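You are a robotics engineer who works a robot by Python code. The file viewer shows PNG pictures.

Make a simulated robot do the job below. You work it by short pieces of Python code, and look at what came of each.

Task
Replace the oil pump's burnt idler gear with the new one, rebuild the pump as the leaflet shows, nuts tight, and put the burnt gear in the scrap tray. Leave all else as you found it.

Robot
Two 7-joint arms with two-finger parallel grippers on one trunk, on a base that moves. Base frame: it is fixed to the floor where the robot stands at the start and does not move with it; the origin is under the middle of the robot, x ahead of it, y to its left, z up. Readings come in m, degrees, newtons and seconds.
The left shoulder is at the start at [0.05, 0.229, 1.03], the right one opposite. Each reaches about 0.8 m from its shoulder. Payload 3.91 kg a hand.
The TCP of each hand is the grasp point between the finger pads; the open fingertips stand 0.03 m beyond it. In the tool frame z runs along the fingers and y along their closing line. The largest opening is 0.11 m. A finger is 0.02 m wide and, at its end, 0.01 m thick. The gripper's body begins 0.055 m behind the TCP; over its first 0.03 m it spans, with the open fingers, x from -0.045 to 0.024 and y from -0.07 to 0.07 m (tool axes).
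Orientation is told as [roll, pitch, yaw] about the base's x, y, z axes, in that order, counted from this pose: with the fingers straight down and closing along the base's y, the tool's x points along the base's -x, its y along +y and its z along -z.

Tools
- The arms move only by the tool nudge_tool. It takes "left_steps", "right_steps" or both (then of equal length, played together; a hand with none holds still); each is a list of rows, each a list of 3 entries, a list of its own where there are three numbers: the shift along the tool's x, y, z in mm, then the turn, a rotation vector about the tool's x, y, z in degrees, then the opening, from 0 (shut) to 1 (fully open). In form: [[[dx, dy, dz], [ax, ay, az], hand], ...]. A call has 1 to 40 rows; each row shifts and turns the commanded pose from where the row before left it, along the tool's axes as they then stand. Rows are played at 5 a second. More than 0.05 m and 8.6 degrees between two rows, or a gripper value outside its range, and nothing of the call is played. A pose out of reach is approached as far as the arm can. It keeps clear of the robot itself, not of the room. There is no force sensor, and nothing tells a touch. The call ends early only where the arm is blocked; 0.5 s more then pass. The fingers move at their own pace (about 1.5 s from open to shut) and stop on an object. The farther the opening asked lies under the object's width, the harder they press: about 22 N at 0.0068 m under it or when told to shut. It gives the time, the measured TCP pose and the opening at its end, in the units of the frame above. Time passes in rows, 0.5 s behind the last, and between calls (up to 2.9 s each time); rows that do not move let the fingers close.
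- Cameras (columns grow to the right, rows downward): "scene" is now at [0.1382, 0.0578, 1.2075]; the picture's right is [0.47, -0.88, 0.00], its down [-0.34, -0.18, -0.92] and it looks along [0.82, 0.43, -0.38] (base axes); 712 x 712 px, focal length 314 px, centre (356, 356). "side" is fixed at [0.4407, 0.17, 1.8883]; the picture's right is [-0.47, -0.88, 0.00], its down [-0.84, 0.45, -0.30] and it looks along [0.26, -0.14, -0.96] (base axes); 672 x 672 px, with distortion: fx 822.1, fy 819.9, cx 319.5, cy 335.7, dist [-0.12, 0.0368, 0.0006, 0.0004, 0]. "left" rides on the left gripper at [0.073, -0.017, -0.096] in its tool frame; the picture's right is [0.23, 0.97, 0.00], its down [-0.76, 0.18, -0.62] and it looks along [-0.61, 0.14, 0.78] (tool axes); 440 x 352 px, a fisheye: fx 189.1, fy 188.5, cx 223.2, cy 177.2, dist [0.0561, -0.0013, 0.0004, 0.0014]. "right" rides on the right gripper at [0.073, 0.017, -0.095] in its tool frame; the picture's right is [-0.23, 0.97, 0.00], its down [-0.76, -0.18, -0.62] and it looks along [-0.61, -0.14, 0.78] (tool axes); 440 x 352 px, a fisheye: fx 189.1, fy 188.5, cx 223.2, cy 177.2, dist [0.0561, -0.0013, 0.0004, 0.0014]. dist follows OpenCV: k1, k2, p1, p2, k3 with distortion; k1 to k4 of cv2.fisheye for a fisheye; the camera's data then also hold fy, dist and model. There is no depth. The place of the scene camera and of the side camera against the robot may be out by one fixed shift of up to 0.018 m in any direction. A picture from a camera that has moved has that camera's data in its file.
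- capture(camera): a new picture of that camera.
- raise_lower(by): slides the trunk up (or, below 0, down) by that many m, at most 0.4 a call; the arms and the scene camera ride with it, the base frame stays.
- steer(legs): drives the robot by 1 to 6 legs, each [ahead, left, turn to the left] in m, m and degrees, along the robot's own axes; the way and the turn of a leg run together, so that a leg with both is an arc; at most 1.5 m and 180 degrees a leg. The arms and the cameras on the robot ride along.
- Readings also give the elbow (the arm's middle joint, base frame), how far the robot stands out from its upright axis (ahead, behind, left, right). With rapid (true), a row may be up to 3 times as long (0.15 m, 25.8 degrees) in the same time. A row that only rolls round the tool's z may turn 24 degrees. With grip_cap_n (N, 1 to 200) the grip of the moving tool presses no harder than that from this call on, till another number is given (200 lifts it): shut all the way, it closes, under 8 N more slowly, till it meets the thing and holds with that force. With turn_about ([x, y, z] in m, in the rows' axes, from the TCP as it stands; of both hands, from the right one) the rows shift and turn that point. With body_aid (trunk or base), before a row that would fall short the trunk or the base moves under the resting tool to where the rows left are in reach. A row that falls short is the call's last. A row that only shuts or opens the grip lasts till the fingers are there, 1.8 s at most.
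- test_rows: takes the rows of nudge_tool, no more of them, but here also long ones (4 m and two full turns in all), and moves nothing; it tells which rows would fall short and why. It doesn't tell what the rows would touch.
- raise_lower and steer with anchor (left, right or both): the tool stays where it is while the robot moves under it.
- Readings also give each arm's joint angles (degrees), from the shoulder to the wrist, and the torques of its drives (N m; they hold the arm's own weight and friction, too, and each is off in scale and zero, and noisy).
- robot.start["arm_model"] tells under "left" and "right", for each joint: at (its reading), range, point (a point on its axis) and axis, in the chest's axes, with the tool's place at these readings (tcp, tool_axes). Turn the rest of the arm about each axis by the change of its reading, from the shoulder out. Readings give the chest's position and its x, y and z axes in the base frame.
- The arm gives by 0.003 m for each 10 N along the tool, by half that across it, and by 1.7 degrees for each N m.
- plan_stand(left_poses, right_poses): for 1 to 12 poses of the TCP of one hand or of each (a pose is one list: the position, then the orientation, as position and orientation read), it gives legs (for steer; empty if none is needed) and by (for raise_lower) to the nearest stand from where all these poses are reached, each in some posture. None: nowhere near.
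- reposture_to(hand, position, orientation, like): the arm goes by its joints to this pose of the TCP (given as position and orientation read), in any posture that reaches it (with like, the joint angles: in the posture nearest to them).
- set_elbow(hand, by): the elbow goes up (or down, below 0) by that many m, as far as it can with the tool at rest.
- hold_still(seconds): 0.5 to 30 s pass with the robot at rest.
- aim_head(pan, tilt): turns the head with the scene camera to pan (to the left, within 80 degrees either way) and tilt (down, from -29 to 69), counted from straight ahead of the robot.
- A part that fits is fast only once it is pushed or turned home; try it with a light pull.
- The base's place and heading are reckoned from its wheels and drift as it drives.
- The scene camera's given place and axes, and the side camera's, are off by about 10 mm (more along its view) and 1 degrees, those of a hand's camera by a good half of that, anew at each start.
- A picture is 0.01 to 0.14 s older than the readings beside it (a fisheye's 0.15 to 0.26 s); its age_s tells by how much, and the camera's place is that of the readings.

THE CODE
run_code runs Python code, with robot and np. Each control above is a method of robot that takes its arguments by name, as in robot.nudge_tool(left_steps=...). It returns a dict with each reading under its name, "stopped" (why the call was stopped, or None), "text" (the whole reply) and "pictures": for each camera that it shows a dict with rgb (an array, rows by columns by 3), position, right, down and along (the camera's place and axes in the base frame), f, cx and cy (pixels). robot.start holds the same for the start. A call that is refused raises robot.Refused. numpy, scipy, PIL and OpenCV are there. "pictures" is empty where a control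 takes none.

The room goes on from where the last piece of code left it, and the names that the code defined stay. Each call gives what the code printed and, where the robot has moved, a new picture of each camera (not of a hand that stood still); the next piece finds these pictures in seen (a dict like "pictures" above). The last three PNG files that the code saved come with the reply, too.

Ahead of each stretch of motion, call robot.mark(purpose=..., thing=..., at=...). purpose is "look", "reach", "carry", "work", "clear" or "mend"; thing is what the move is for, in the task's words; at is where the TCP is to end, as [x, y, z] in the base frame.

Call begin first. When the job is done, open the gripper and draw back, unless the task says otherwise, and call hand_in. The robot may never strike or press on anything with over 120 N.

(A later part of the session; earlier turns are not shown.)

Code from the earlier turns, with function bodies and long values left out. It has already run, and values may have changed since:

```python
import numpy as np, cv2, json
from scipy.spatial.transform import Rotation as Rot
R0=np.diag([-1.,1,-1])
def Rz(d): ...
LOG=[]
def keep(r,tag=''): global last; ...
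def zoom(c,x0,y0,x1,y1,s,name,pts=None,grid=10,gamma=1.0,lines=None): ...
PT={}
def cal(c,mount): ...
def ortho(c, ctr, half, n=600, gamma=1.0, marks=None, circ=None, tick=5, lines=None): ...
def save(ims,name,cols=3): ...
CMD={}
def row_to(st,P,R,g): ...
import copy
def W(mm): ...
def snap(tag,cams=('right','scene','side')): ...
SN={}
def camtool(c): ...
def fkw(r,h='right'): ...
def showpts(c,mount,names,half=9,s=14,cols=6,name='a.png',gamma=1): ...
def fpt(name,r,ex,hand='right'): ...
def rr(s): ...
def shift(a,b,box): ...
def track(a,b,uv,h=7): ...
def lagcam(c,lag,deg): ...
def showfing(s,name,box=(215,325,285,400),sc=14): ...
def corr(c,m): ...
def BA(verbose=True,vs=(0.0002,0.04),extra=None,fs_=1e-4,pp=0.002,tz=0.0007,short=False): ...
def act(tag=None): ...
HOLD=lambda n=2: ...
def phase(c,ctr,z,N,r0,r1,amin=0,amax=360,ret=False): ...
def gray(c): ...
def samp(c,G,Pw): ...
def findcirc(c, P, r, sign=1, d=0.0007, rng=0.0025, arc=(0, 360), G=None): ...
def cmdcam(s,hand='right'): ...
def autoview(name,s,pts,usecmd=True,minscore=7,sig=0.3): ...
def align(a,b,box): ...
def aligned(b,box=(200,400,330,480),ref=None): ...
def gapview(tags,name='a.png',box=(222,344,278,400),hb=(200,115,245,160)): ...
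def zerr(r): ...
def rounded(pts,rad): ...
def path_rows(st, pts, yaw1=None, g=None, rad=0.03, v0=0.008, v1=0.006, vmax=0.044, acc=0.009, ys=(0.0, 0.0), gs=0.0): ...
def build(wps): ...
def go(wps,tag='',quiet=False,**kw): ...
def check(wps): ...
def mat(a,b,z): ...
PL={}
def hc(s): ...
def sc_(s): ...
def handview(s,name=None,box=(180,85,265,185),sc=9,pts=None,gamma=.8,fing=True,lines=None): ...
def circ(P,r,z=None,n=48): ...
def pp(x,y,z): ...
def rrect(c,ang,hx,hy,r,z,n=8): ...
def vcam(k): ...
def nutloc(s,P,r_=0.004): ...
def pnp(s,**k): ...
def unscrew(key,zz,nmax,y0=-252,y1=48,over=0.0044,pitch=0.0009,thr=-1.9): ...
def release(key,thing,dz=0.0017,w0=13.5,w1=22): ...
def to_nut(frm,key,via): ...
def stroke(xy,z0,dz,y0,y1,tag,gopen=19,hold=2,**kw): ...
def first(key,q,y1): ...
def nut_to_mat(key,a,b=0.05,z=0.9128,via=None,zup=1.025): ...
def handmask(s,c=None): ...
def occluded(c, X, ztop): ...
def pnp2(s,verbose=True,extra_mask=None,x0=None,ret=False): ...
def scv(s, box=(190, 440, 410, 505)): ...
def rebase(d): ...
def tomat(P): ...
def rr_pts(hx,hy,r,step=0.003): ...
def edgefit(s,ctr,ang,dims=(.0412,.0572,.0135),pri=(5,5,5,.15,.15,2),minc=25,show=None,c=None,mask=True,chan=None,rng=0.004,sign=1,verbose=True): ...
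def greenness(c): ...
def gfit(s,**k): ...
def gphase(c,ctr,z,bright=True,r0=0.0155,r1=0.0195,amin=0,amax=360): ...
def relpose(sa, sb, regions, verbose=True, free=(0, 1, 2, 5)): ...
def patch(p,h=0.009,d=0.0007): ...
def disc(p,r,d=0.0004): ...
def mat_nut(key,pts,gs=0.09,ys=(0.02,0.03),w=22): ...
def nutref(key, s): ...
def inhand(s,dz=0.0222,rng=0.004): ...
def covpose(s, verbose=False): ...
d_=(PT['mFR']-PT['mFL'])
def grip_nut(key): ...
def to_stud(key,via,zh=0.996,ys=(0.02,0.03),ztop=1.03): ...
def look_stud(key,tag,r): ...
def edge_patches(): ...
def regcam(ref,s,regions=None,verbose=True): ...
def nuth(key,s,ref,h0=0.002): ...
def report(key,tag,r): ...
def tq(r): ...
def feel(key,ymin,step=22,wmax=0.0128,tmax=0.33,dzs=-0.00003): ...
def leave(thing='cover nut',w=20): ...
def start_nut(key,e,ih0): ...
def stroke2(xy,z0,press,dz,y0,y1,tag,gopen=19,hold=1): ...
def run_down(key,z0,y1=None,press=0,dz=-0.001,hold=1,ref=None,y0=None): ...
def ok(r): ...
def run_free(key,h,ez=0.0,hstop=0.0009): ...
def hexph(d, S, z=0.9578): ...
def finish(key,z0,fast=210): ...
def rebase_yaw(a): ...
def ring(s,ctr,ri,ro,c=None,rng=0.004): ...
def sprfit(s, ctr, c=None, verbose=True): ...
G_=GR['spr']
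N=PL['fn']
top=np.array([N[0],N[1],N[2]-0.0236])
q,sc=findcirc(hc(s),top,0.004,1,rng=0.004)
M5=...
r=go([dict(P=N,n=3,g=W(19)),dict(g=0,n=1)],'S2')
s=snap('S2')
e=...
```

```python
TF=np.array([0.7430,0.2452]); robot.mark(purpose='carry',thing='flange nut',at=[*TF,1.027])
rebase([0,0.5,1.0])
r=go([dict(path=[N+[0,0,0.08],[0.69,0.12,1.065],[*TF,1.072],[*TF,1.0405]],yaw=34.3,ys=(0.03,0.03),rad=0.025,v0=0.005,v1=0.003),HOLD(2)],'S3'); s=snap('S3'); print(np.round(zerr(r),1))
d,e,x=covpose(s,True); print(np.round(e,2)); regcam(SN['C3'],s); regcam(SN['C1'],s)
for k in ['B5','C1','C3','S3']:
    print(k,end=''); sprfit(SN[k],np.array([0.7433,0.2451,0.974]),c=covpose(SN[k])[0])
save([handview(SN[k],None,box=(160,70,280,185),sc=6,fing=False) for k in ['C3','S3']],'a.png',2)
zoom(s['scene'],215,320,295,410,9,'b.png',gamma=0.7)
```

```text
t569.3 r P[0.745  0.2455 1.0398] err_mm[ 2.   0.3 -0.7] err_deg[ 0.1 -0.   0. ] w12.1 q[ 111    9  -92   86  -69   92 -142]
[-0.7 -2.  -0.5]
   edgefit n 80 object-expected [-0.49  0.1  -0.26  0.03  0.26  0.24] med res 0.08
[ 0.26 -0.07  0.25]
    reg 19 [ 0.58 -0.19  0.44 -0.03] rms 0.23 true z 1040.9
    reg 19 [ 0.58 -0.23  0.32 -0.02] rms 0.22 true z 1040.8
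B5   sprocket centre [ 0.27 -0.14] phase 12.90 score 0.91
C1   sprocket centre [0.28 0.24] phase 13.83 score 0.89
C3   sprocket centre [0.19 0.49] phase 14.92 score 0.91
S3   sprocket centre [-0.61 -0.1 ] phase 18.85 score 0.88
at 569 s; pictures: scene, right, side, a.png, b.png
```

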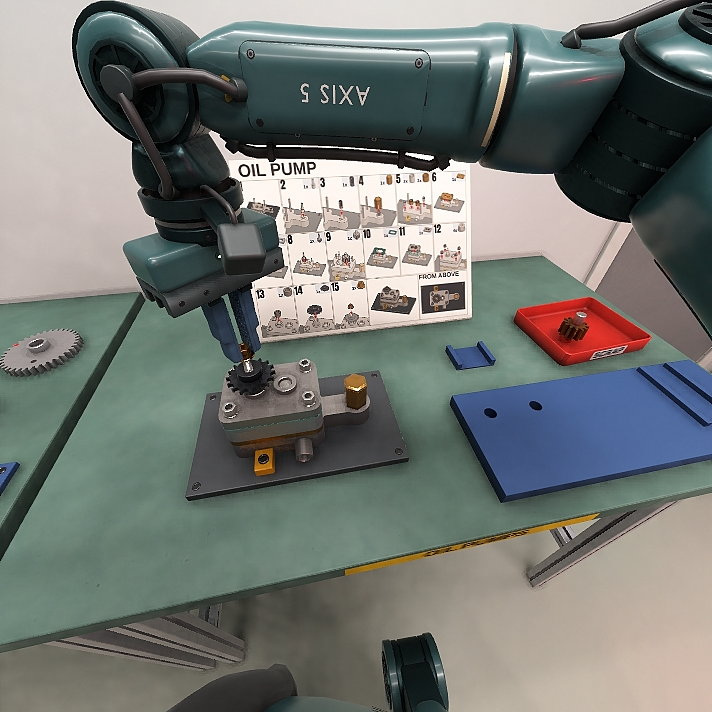

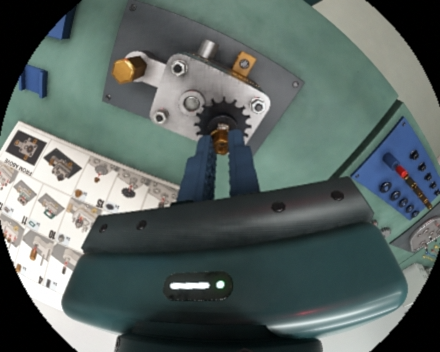

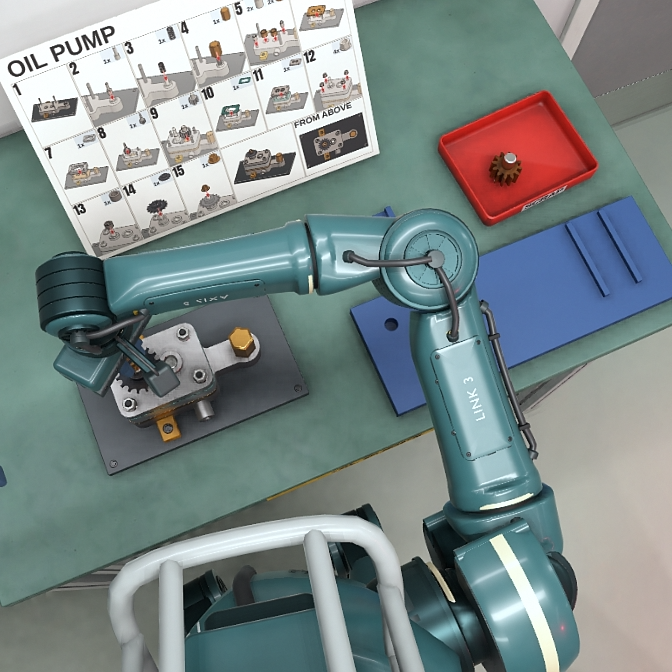

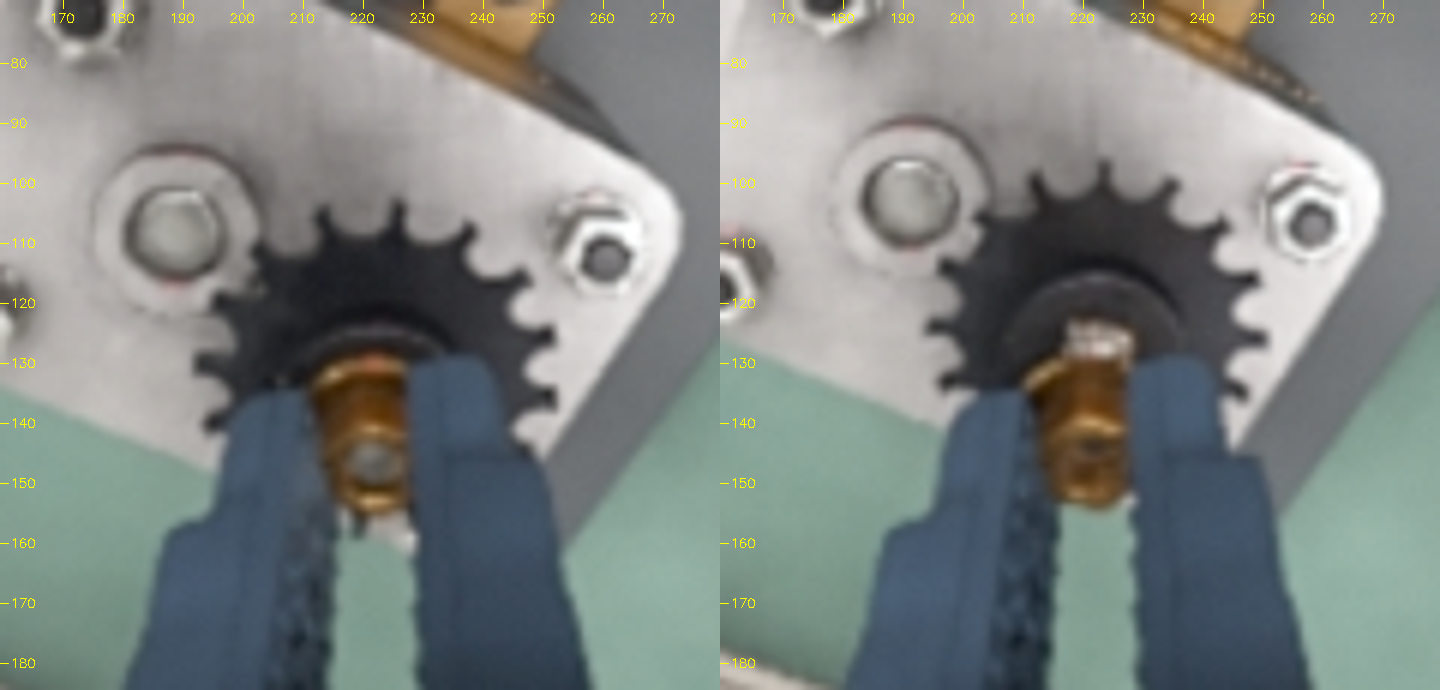

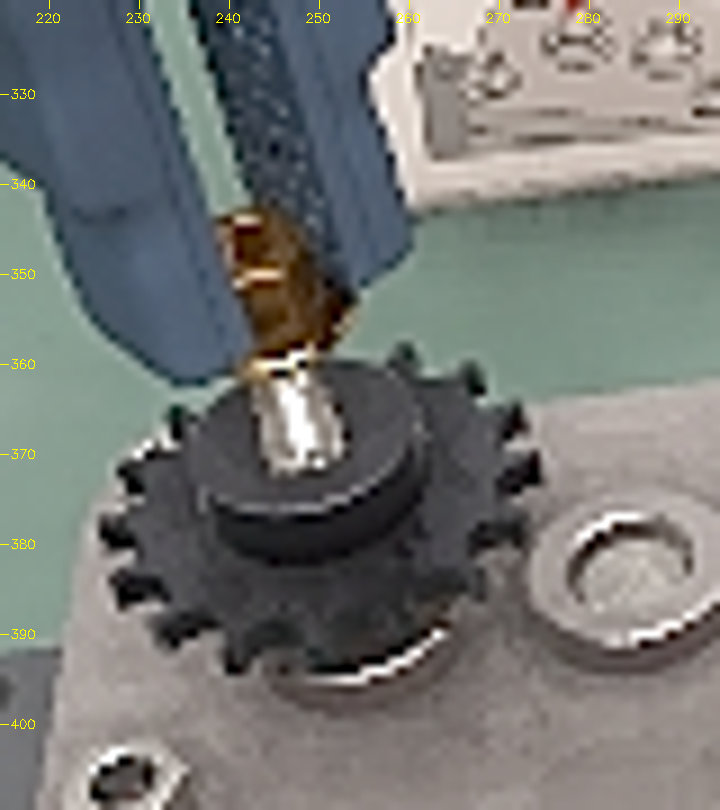

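```python
rebase([0.5,-0.1,0.3]); SA=np.array([0.7432,0.2447]); SPC=np.array([0.7433,0.2451,0.974])
r=go([dict(P=[*TF,1.038],n=1),dict(P=[*TF,1.0305],n=4),HOLD(2)],'S4',quiet=True); s=snap('S4'); e=zerr(r); print(np.round(e,1),r['right_joint torques']); y=regcam(SN['C3'],s)[1]
def frep(tag,r,ref='B2'):
    s=report('fn',tag,r); d,y=regcam(SN[ref],s); x=sprfit(s,SPC,c=d); 
    print('    side-camera sprocket phase',phase(cal(s['side'],'side'),SPC,0.975,16,0.023,0.026,110,290))
    return s,d,y,x
if y[2]<2.2:
    robot.mark(purpose='work',thing='flange nut',at=[*SA,1.022])
    r=go([dict(P=[*TF,1.0262],n=2),dict(P=[*SA,1.0252],yaw=-265.7,rmax=23.5),HOLD(2)],'fn_t0',quiet=True); s,d,y,x=frep('fn_t0',r)
    save([handview(SN[k],None,box=(160,70,280,185),sc=6,fing=False) for k in ['B2','fn_t0']],'a.png',2)
print('B2',end=''); sprfit(SN['B2'],SPC,c=covpose(SN['B2'])[0])
```

```text
[-1.  -1.1 -0.3] [9.66, 1.93, 5.7, -1.69, 0.05, 0.05, 0.02]
    reg 19 [-0.11  0.    1.11 -0.01] rms 0.22 true z 1031.6
fn_t0 yaw -265.7 (err -0.3) z 1.0252 w12.1 zerr [-2.3 -2.  -0.3] [7.39, 4.52, 2.17, -3.45, -0.13, 0.02, 0.01] inhand [-2.4 -3.9] 2.4 
    reg 14 [0.24 0.05 0.33 0.42] rms 0.69 true z 1025.5
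   sprocket centre [ 0.03 -0.48] phase 15.59 score 0.86
    side-camera sprocket phase (15.96, 0.08)
B2   sprocket centre [ 0.37 -0.68] phase 5.12 score 0.73
at 575 s; pictures: scene, right, side, a.png
```

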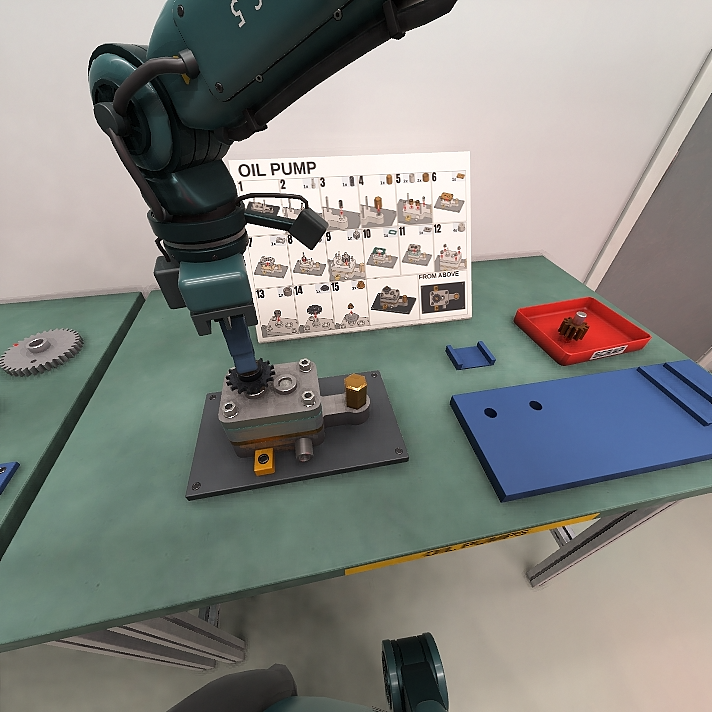

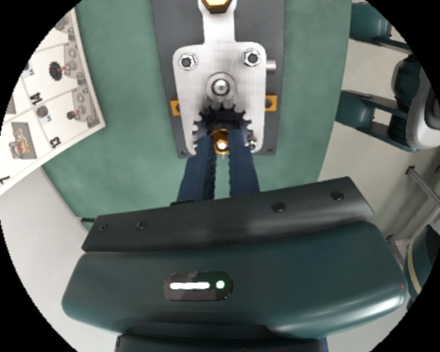

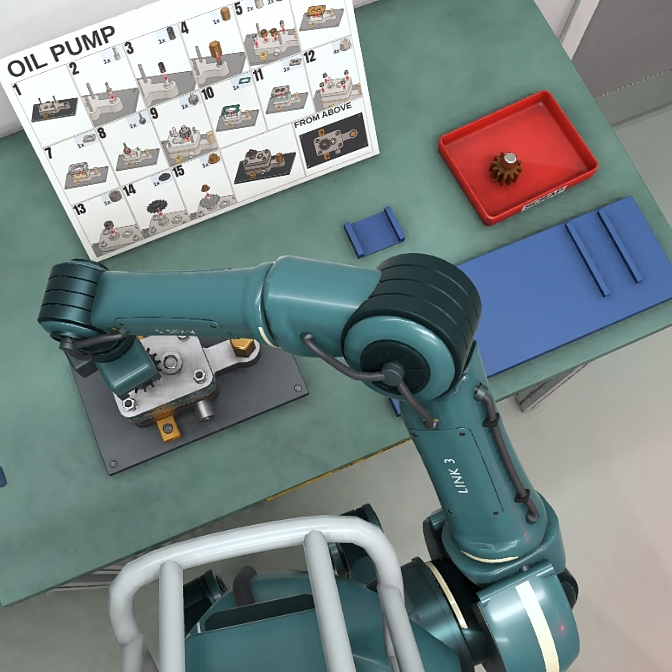

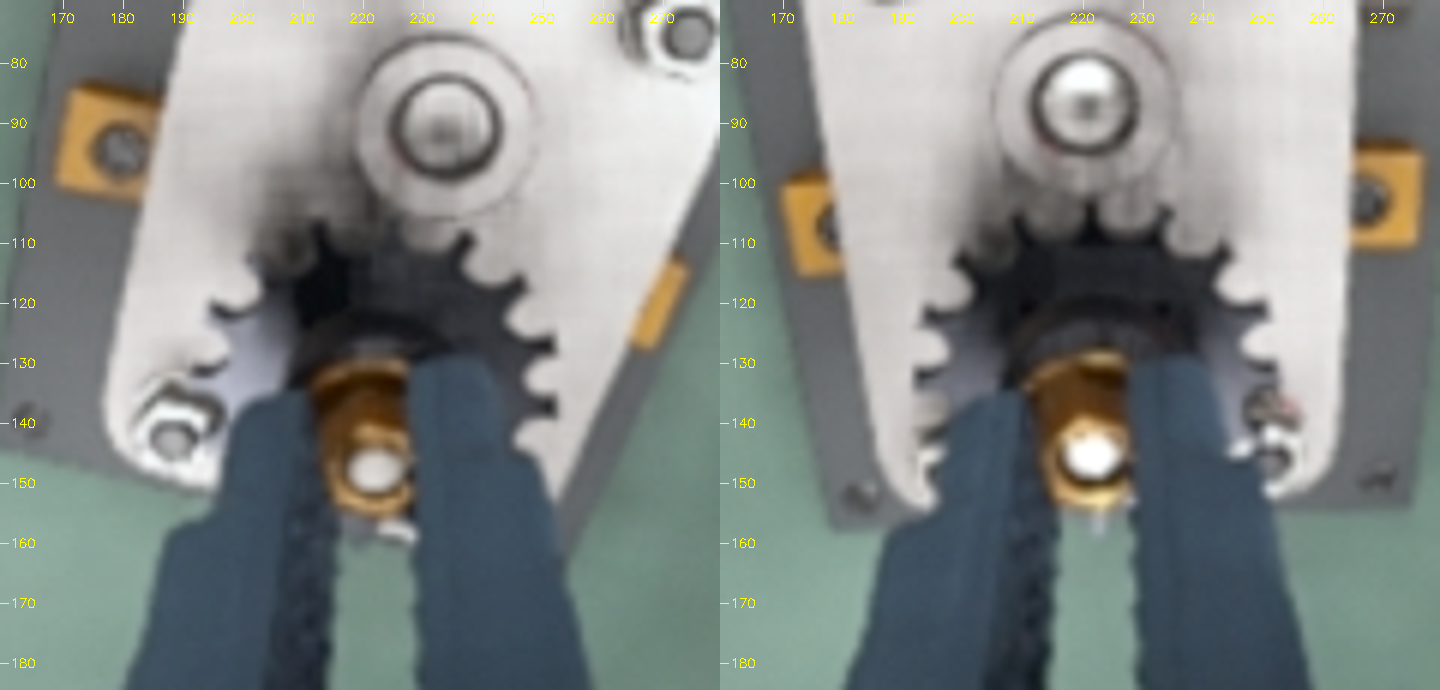

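```python
def fnpos(s,d,h=0.0):
    # centre of the brass nut's top face on the plane of its seated top
    c=dict(d); rgb=d['rgb'].astype(np.float32); G=np.clip(rgb[...,0]-rgb[...,2],0,255)
    P=np.array([0.7433,0.2447,0.999+h]); return P
ims=[]
for k in ['B2','B3','B4','fn_t0','B5','C1','C3','D0']:
    d,e,x=covpose(SN[k],k=='fn_t0'); print(k,'true pos',np.round(SN[k]['cmd']['right']['P']*1000+e,1),'yawerr %.1f'%-x[5])
    ims.append(ortho(d,np.array([0.7433,0.2447,0.999]),0.022,n=360,circ=[0.004,0.0075],gamma=0.7))
save(ims,'a.png',4)
save([zoom(SN[k]['scene'],220,340,290,400,10,None,gamma=0.6) for k in ['B2','fn_t0']],'b.png',2)
```

```text
B2 true pos [ 743.9  243.5 1022.7] yawerr 0.1
B3 true pos [ 744.6  244.1 1022.6] yawerr -0.0
B4 true pos [ 744.8  244.4 1022.7] yawerr -0.2
   edgefit n 89 object-expected [-0.58 -0.21 -0.2  -0.08  0.    0.03] med res 0.10
fn_t0 true pos [ 743.8  244.8 1025.4] yawerr -0.0
B5 true pos [ 742.5  244.3 1024. ] yawerr -0.5
C1 true pos [ 742.4  244.6 1025.5] yawerr -0.1
C3 true pos [ 742.8  244.9 1025.5] yawerr -0.4
D0 true pos [ 742.5  244.7 1026.5] yawerr -1.2
at 575 s; pictures: a.png, b.png
```

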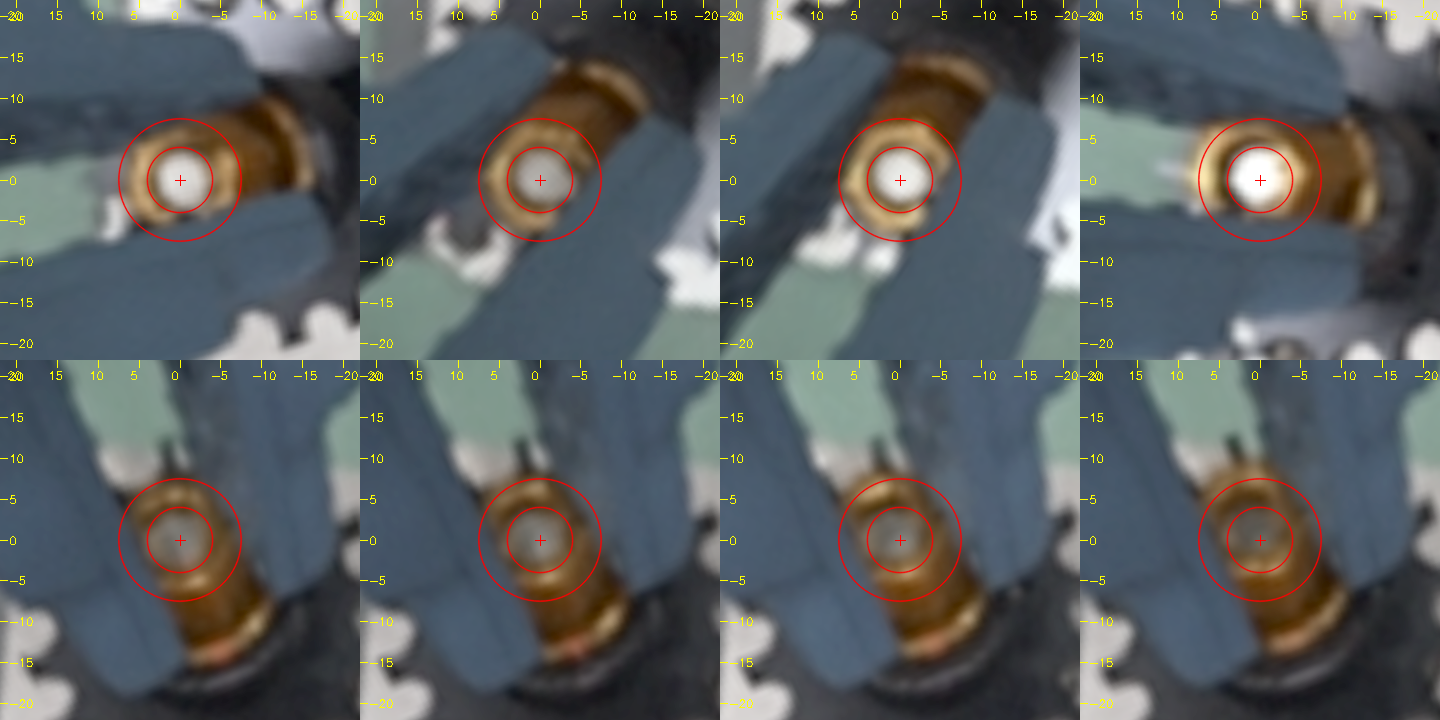

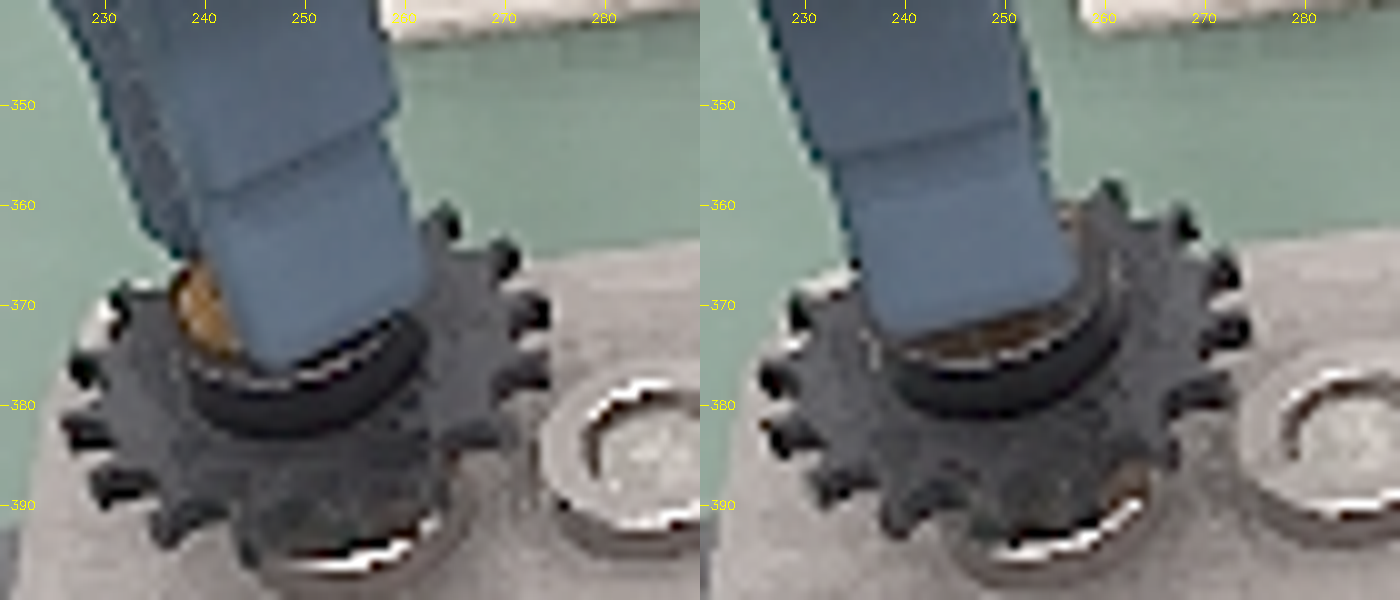

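```python
def fnh(s,d):
    # height of the brass nut from the place of its flange rim and top ring against the seated picture
    return None
def fstroke(z0,y0=34.3,y1=-265.7,press=0,dz=-0.0008,hold=2):
    t='fn_t%d'%len([k for k in SN if k.startswith('fn_t')]); r=stroke2(SA,z0,press,dz,y0,y1,t,hold=hold); s=report('fn',t,r)
    d,e,x=covpose(s); print('    true pos',np.round(CMD['right']['P']*1000+e,1),'yawerr %.1f'%-x[5]); ph=sprfit(s,SPC,c=d)[2]%22.5
    return r,s,d,ph,ortho(d,np.array([0.7433,0.2447,0.999]),0.022,n=440,circ=[0.004,0.0075],gamma=0.7)
ims=[ortho(covpose(SN['fn_t0'])[0],np.array([0.7433,0.2447,0.999]),0.022,n=440,circ=[0.004,0.0075],gamma=0.7)]
r,s,d,ph,im=fstroke(1.0256,press=0.0005); ims.append(im)
if ok(r) and 8<ph<17: r,s,d,ph,im=fstroke(1.0247); ims.append(im)
save(ims,'a.png',3)
```

```text
fn_t1 yaw -265.7 (err -0.5) z 1.0243 w12.1 zerr [-1.8 -2.  -0.5] [7.64, 4.47, 1.86, -3.66, -0.39, 0.12, 0.0] inhand [-0.8 -4.8] 2.6 
    true pos [ 743.7  245.1 1024.6] yawerr -0.2
   sprocket centre [ 0.22 -0.85] phase 14.28 score 0.88
fn_t2 yaw -265.7 (err -0.2) z 1.0239 w12.1 zerr [-4.  -2.1 -3.3] [8.45, 4.79, 2.34, -4.33, -0.46, -0.02, 0.01] inhand [-4.1  3.8] 2.5 
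    true pos [ 743.8  244.3 1022.6] yawerr -0.0
   sprocket centre [ 0.32 -0.82] phase 12.94 score 0.87
at 589 s; pictures: scene, side, a.png
```

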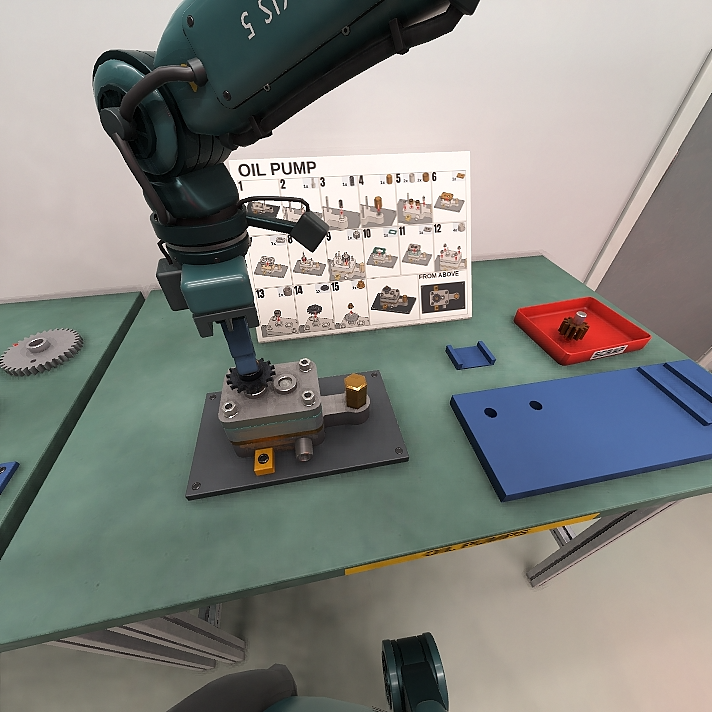

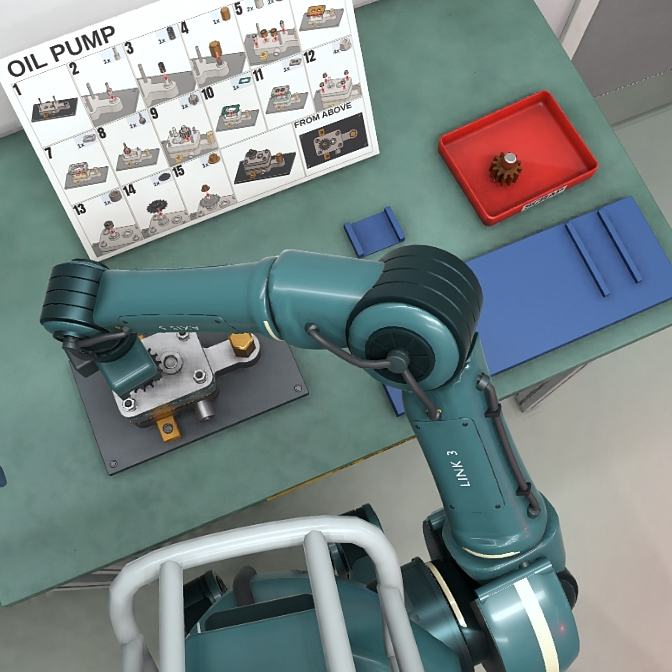

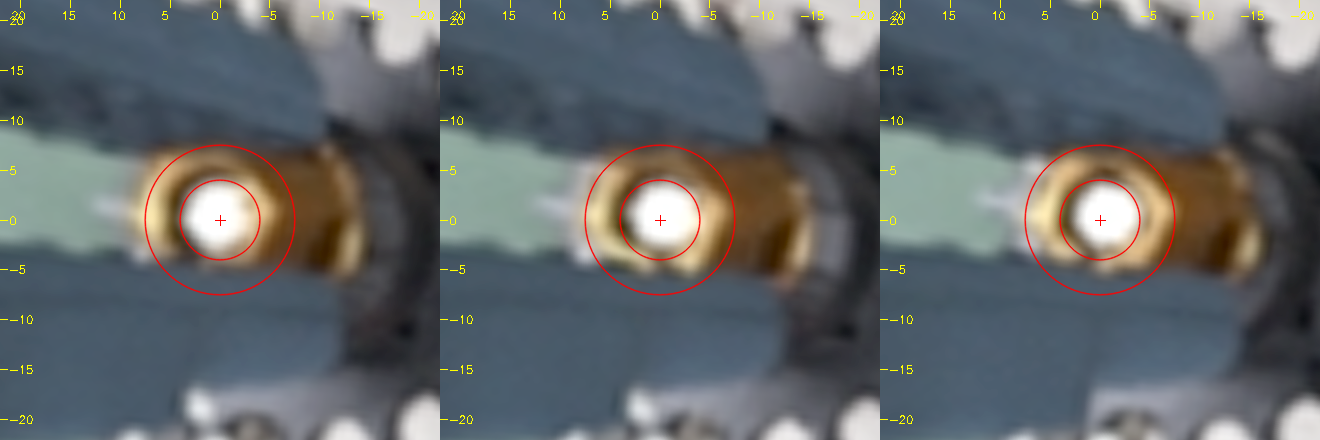

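```python
r,s,d,ph,im=fstroke(1.0246); ims=ims[1:]+[im]; save(ims,'a.png',3); print(r["right joints allow a turn about the tool's z of"])
```

```text
fn_t3 yaw -265.7 (err -0.1) z 1.0238 w12.1 zerr [-3.5 -2.  -2.1] [9.03, 4.77, 2.35, -4.1, -0.47, 0.04, 0.06] inhand [-3.4  5.5] 2.9 
    true pos [ 743.9  244.6 1023.1] yawerr 0.6
   sprocket centre [ 0.47 -0.28] phase 11.65 score 0.88
[50.0, -330.0]
at 597 s; pictures: scene, side, a.png
```

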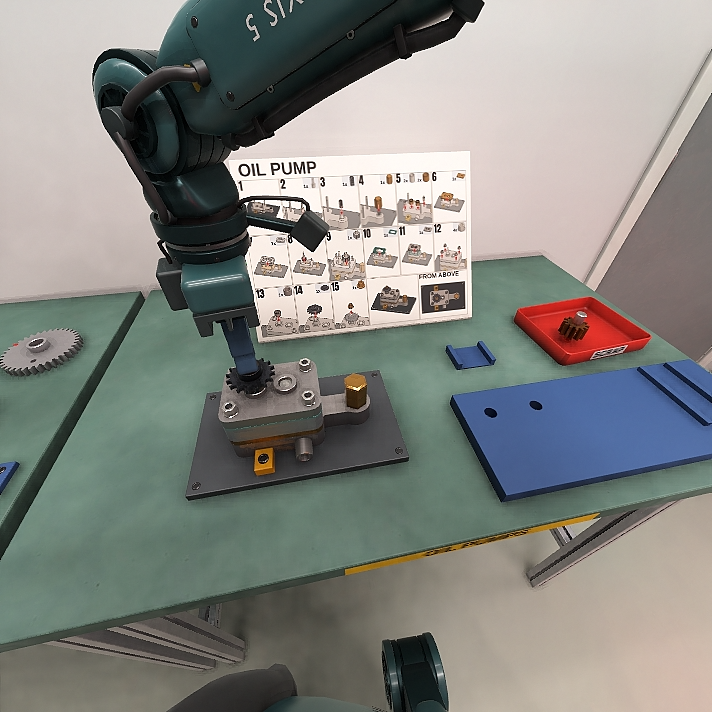

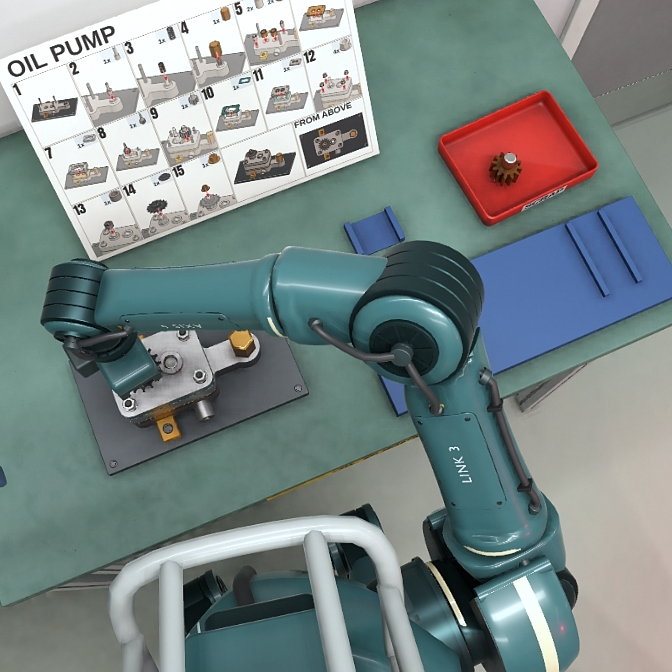

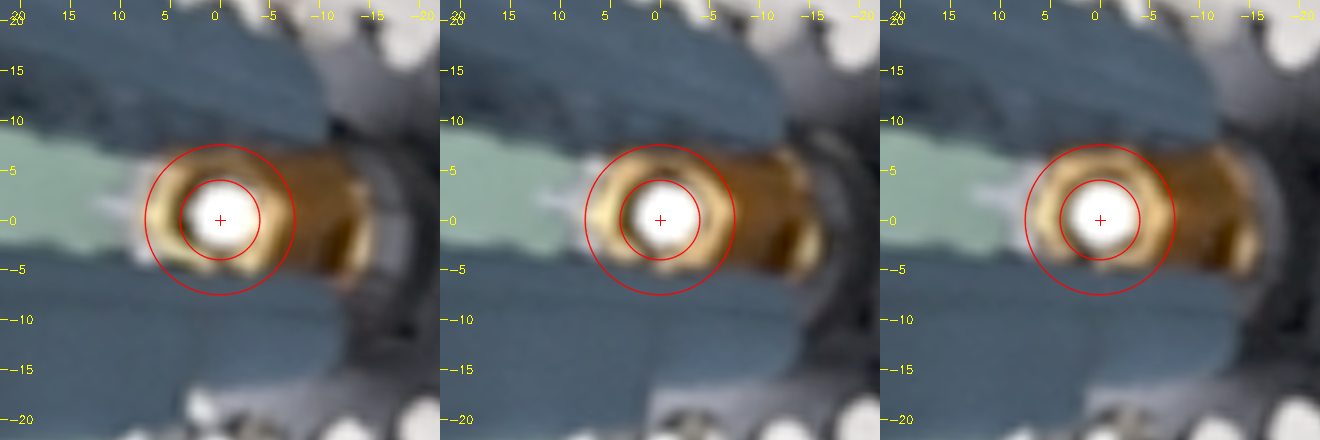

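```python
def sph(s):
    best=None
    for da in (0,4,8):
        s2=dict(s); s2['cmd']=copy.deepcopy(s['cmd']); st=s2['cmd']['right']; st['yaw']+=da; st['R']=Rz(st['yaw'])@R0
        try:
            d,e,x=covpose(s2); o=sprfit(s2,SPC,c=d,verbose=False); sc=np.hypot(*o[:2])+abs(x[5])*0.1+np.hypot(*e[:2])*0.3
            if best is None or sc<best[0]: best=(sc,o[2]%22.5,np.round(o[:2],1),np.round(e,1))
        except Exception as ex: pass
    return best[1:]
def ffeel(ymin,step=18,tmax=0.5,ph0=None):
    tags=[]
    while CMD['right']['yaw']-step>=ymin:
        st=CMD['right']; r=go([dict(yaw=st['yaw']-step,n=1)],'fn_f',quiet=True); t='fn_f%d'%len([k for k in SN if k.startswith('fn_f')]); s=snap(t); tags.append(t); p=sph(s)
        print('   %s yaw %.0f err %.1f w%.1f tq %.2f'%(t,CMD['right']['yaw'],tq(r),r['right_gripper_width']*1000,r['right_joint torques'][6]),'sprocket %.1f'%p[0],p[1:],r['stopped'] or '')
        moved=abs((p[0]-ph0+11.25)%22.5-11.25)>3; ph0=p[0]
        if r['stopped'] or r['right_gripper_width']>0.0128 or abs(r['right_joint torques'][6])>tmax or moved: break
    return r,tags
r=stroke2(SA,1.0238,0,-0.0004,34.3,34.3-92,'fn_t4',hold=0); s=report('fn','fn_t4',r); p=sph(s); print(p); tags=['fn_t4']
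if ok(r) and abs(p[0]-11)<3: r,tg=ffeel(-280,ph0=p[0]); tags+=tg
save([zoom(SN[k]['right'],185,95,260,170,4.7,None) for k in tags[-8:]],'a.png',4)
```

```text
fn_t4 yaw -57.7 (err 0.1) z 1.0234 w12.1 zerr [-3.  -1.8 -1.1] [8.88, 1.16, 4.36, -1.09, 0.08, -0.03, 0.03] inhand [-2.6 -3.5] 3.2 
(np.float64(11.700575352533232), array([0.1, 1.7]), array([ 0.5,  1.5, -0.4]))
   fn_f0 yaw -76 err 0.0 w12.1 tq 0.06 sprocket 11.8 (array([0.3, 1.6]), array([0.6, 1.4, 0. ])) 
   fn_f1 yaw -94 err 0.1 w12.1 tq 0.07 sprocket 11.6 (array([0.4, 1.9]), array([ 0.6,  1.3, -0.4])) 
   fn_f2 yaw -112 err 0.2 w12.1 tq 0.06 sprocket 11.6 (array([1.2, 2.2]), array([ 0.7,  1.3, -1.4])) 
   fn_f3 yaw -130 err -0.1 w12.1 tq 0.07 sprocket 10.9 (array([1. , 1.8]), array([ 0.7,  1.2, -0.9])) 
   fn_f4 yaw -148 err 0.1 w12.1 tq 0.02 sprocket 11.3 (array([1.8, 1.3]), array([ 0.8,  1.1, -1. ])) 
   fn_f5 yaw -166 err 0.1 w12.1 tq 0.04 sprocket 11.3 (array([1.8, 1.1]), array([ 0.7,  1. , -1. ])) 
   fn_f6 yaw -184 err 0.2 w12.1 tq 0.07 sprocket 12.2 (array([1.5, 0.4]), array([ 0.7,  1. , -1. ])) 
   fn_f7 yaw -202 err 0.2 w12.1 tq -0.05 sprocket 12.4 (array([1.2, 0.3]), array([ 0.6,  0.9, -1.1])) 
   fn_f8 yaw -220 err 0.2 w12.1 tq -0.05 sprocket 5.2 (array([ 0.9, -0.4]), array([ 0.7,  0. , -0.8]))
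at 608 s; pictures: scene, right, side, a.png
```

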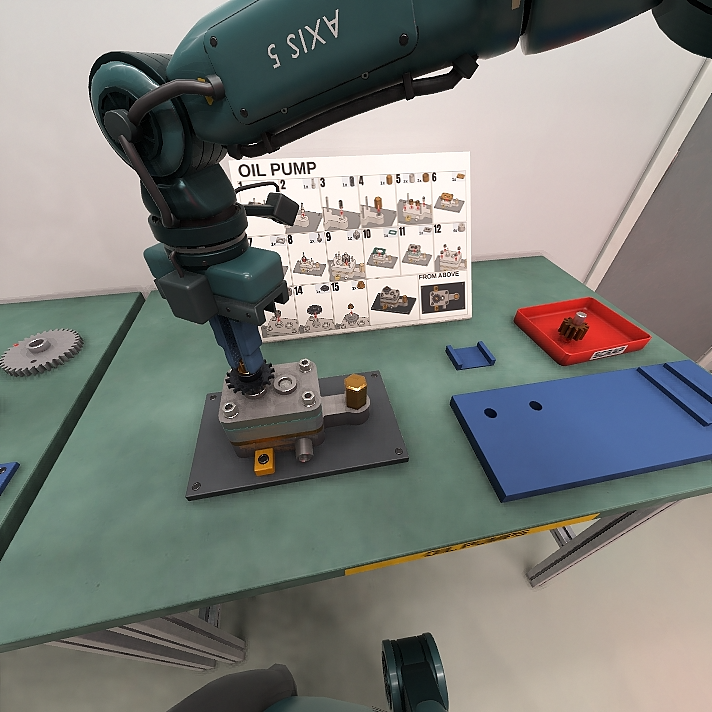

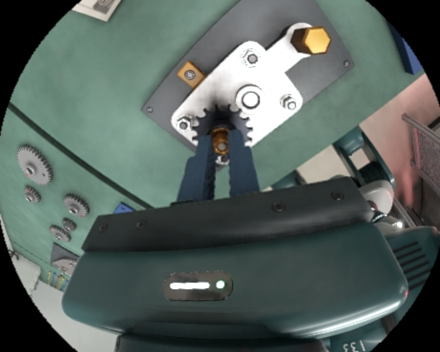

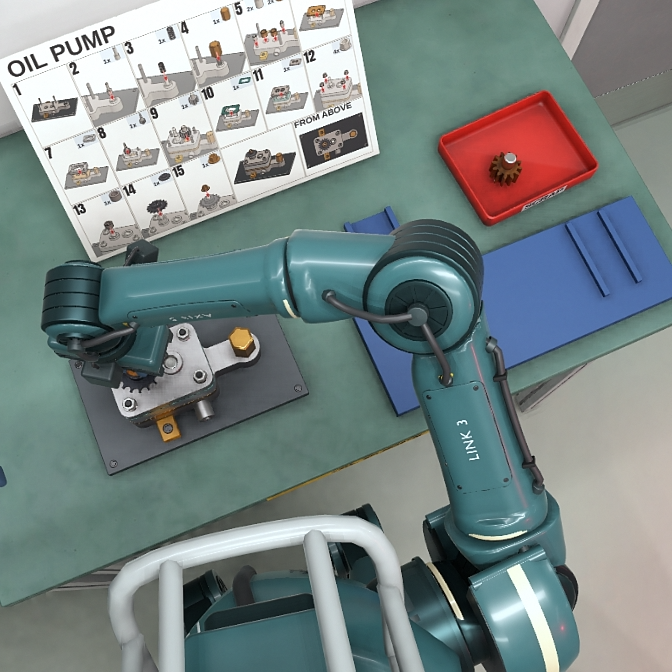

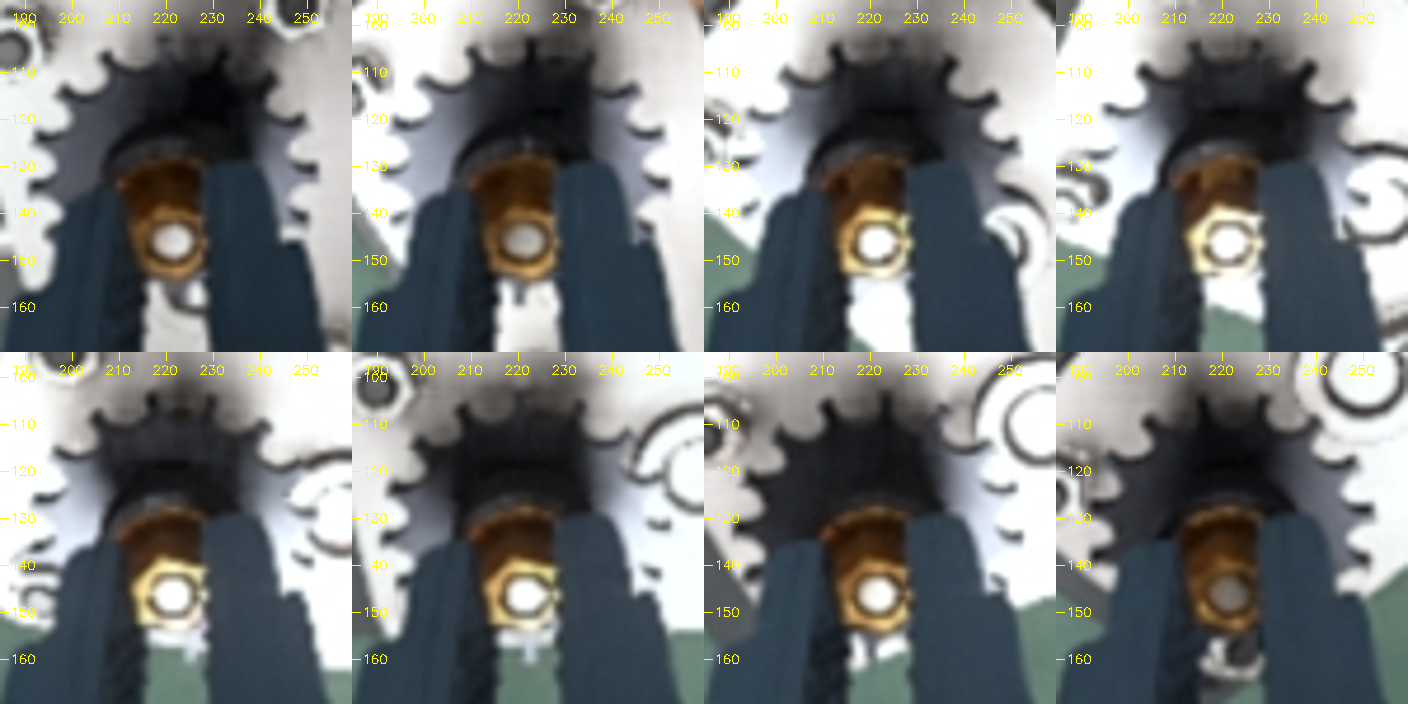

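```python
tags=[]
for i in range(2):
    st=CMD['right']; r=go([dict(yaw=st['yaw']-12,n=1),HOLD(1)],'fn_f',quiet=True); t='fn_f%d'%len([k for k in SN if k.startswith('fn_f')]); s=snap(t); tags.append(t); p=sph(s)
    print('   %s yaw %.0f err %.1f w%.1f tq %.2f'%(t,CMD['right']['yaw'],tq(r),r['right_gripper_width']*1000,r['right_joint torques'][6]),'sprocket %.1f'%p[0],p[1:],r['stopped'] or '')
    if abs(p[0]-5)>4 or not ok(r): break
save([zoom(SN[k]['right'],185,95,260,170,6,None) for k in ['fn_f8']+tags],'a.png',3)
save([zoom(SN[k]['scene'],220,340,290,400,6.5,None,gamma=0.6) for k in ['fn_f8']+tags],'b.png',3)
```

```text
fn_f9 yaw -232 err 0.3 w12.1 tq 0.09 sprocket 21.6 (array([0.7, 0.1]), array([ 0.6,  0.4, -0.7]))
at 608 s; pictures: scene, right, side, a.png, b.png
```

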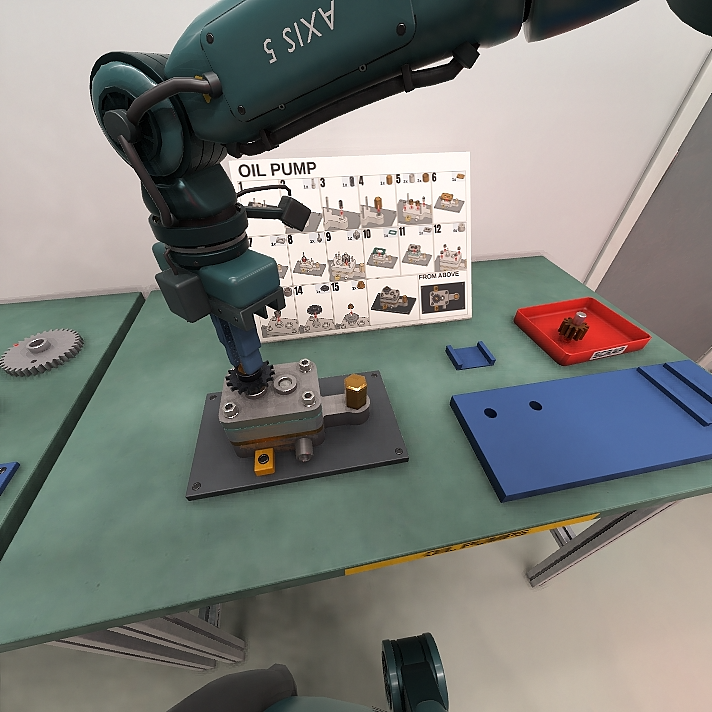

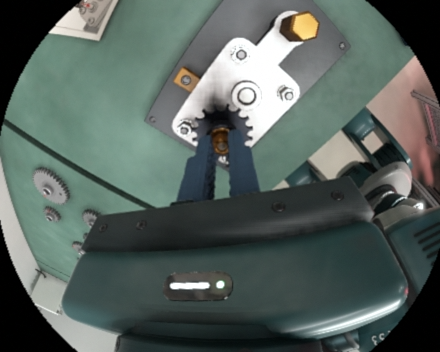

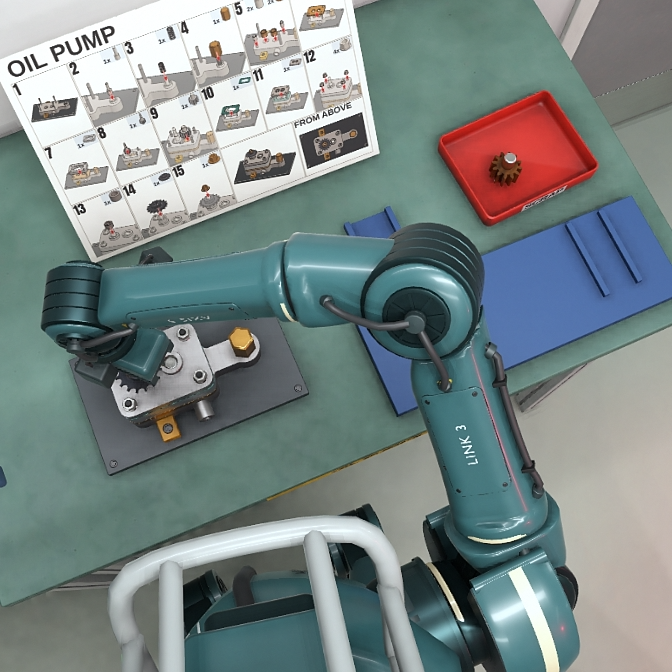

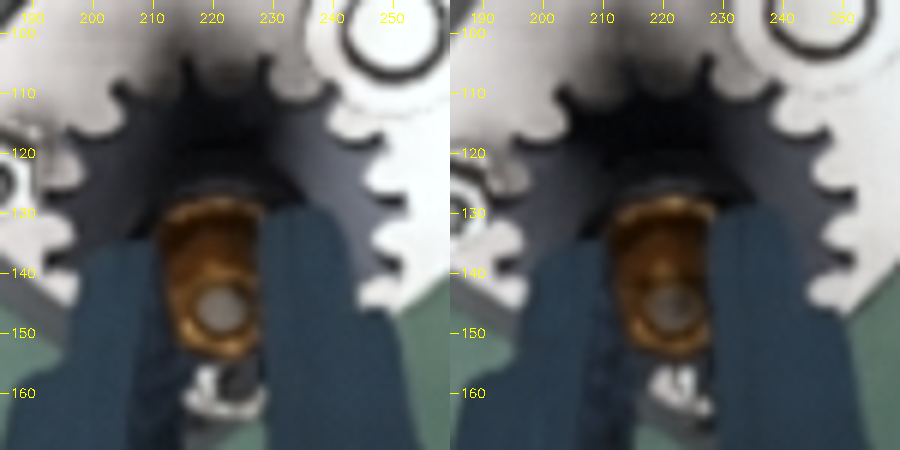

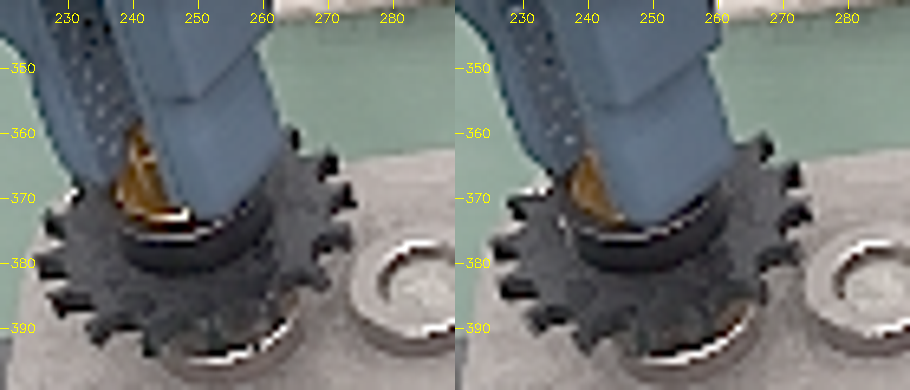

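```python
from scipy.spatial.transform import Slerp
def Rleft(az,tilt):
    a,t=np.radians([az,tilt]); z=np.array([np.cos(t)*np.cos(a),np.cos(t)*np.sin(a),-np.sin(t)]); y=np.array([-np.sin(a),np.cos(a),0]); return np.stack([np.cross(y,z),y,z],1)
def lrows(pts,R1,g,rs=(0.0,0.0),rad=0.03,v0=0.008,v1=0.005,vmax=0.03,acc=0.006,gs=0.0):
    st=copy.deepcopy(CMD['left']); C=rounded([st['P']]+list(pts),rad); s_=np.r_[0,np.cumsum(np.linalg.norm(np.diff(C,axis=0),axis=1))]; L=s_[-1]
    sl=Slerp([0,1],Rot.from_matrix([st['R'],R1])); ang=np.degrees((Rot.from_matrix(st['R']).inv()*Rot.from_matrix(R1)).magnitude())
    u=np.linspace(0,L,1500); F=np.clip((u-rs[0])/max(L-rs[0]-rs[1],1e-6),0,1); g0=st['g']
    v=np.minimum(vmax,np.minimum(np.sqrt(v0**2+2*acc*u),np.sqrt(v1**2+2*acc*(L-u))))
    dt=np.maximum(np.diff(u)/(0.5*(v[1:]+v[:-1])),np.diff(F)*ang/7.5); T_=np.r_[0,np.cumsum(dt)]; rows=[]
    for t in np.linspace(0,T_[-1],int(np.ceil(T_[-1]))+1)[1:]:
        uu=np.interp(t,T_,u); P=np.array([np.interp(uu,s_,C[:,k]) for k in range(3)]); rows.append(row_to(st,P,sl(float(np.interp(t,T_,F))).as_matrix(),g if uu>=gs else g0))
    return st,rows
RL=Rleft(-85,20); dL=RL[:,2]; CL=np.array([0.7437,0.2450,0.9755]); TL=CL-0.020*dL
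print(np.round(RL,2),TL); print(CMD['left'],last['left_position'],last['left_orientation'])
st,rows=lrows([TL-0.13*dL+[0,0,0.005],TL],RL,W(72),rs=(0,0.09))
print(len(rows)); print(robot.test_rows(left_steps=rows)['text'])
```

```text
[[-0.03  1.    0.08]
 [ 0.34  0.09 -0.94]
 [-0.94  0.   -0.34]] [0.7421 0.2637 0.9823]
{'P': array([0.6787, 0.462 , 1.1211]), 'R': array([[-0.9968,  0.0802,  0.    ],
       [ 0.0802,  0.9968,  0.    ],
       [ 0.    ,  0.    , -1.    ]]), 'g': 1.0} [0.6765, 0.4628, 1.1214] [0.0, 0.0, -4.6]
19
left hand would fall short: row 9, 10, 11, 12, 13, 14 (row 9: joint 1, 7 at its end (1 is at the shoulder); short by 0.004 m and 3.0 degrees; another posture of the arm reaches the last pose; with body_aid the robot looks for a place from which the rows are in reach)
at 608 s; pictures: scene, side
```

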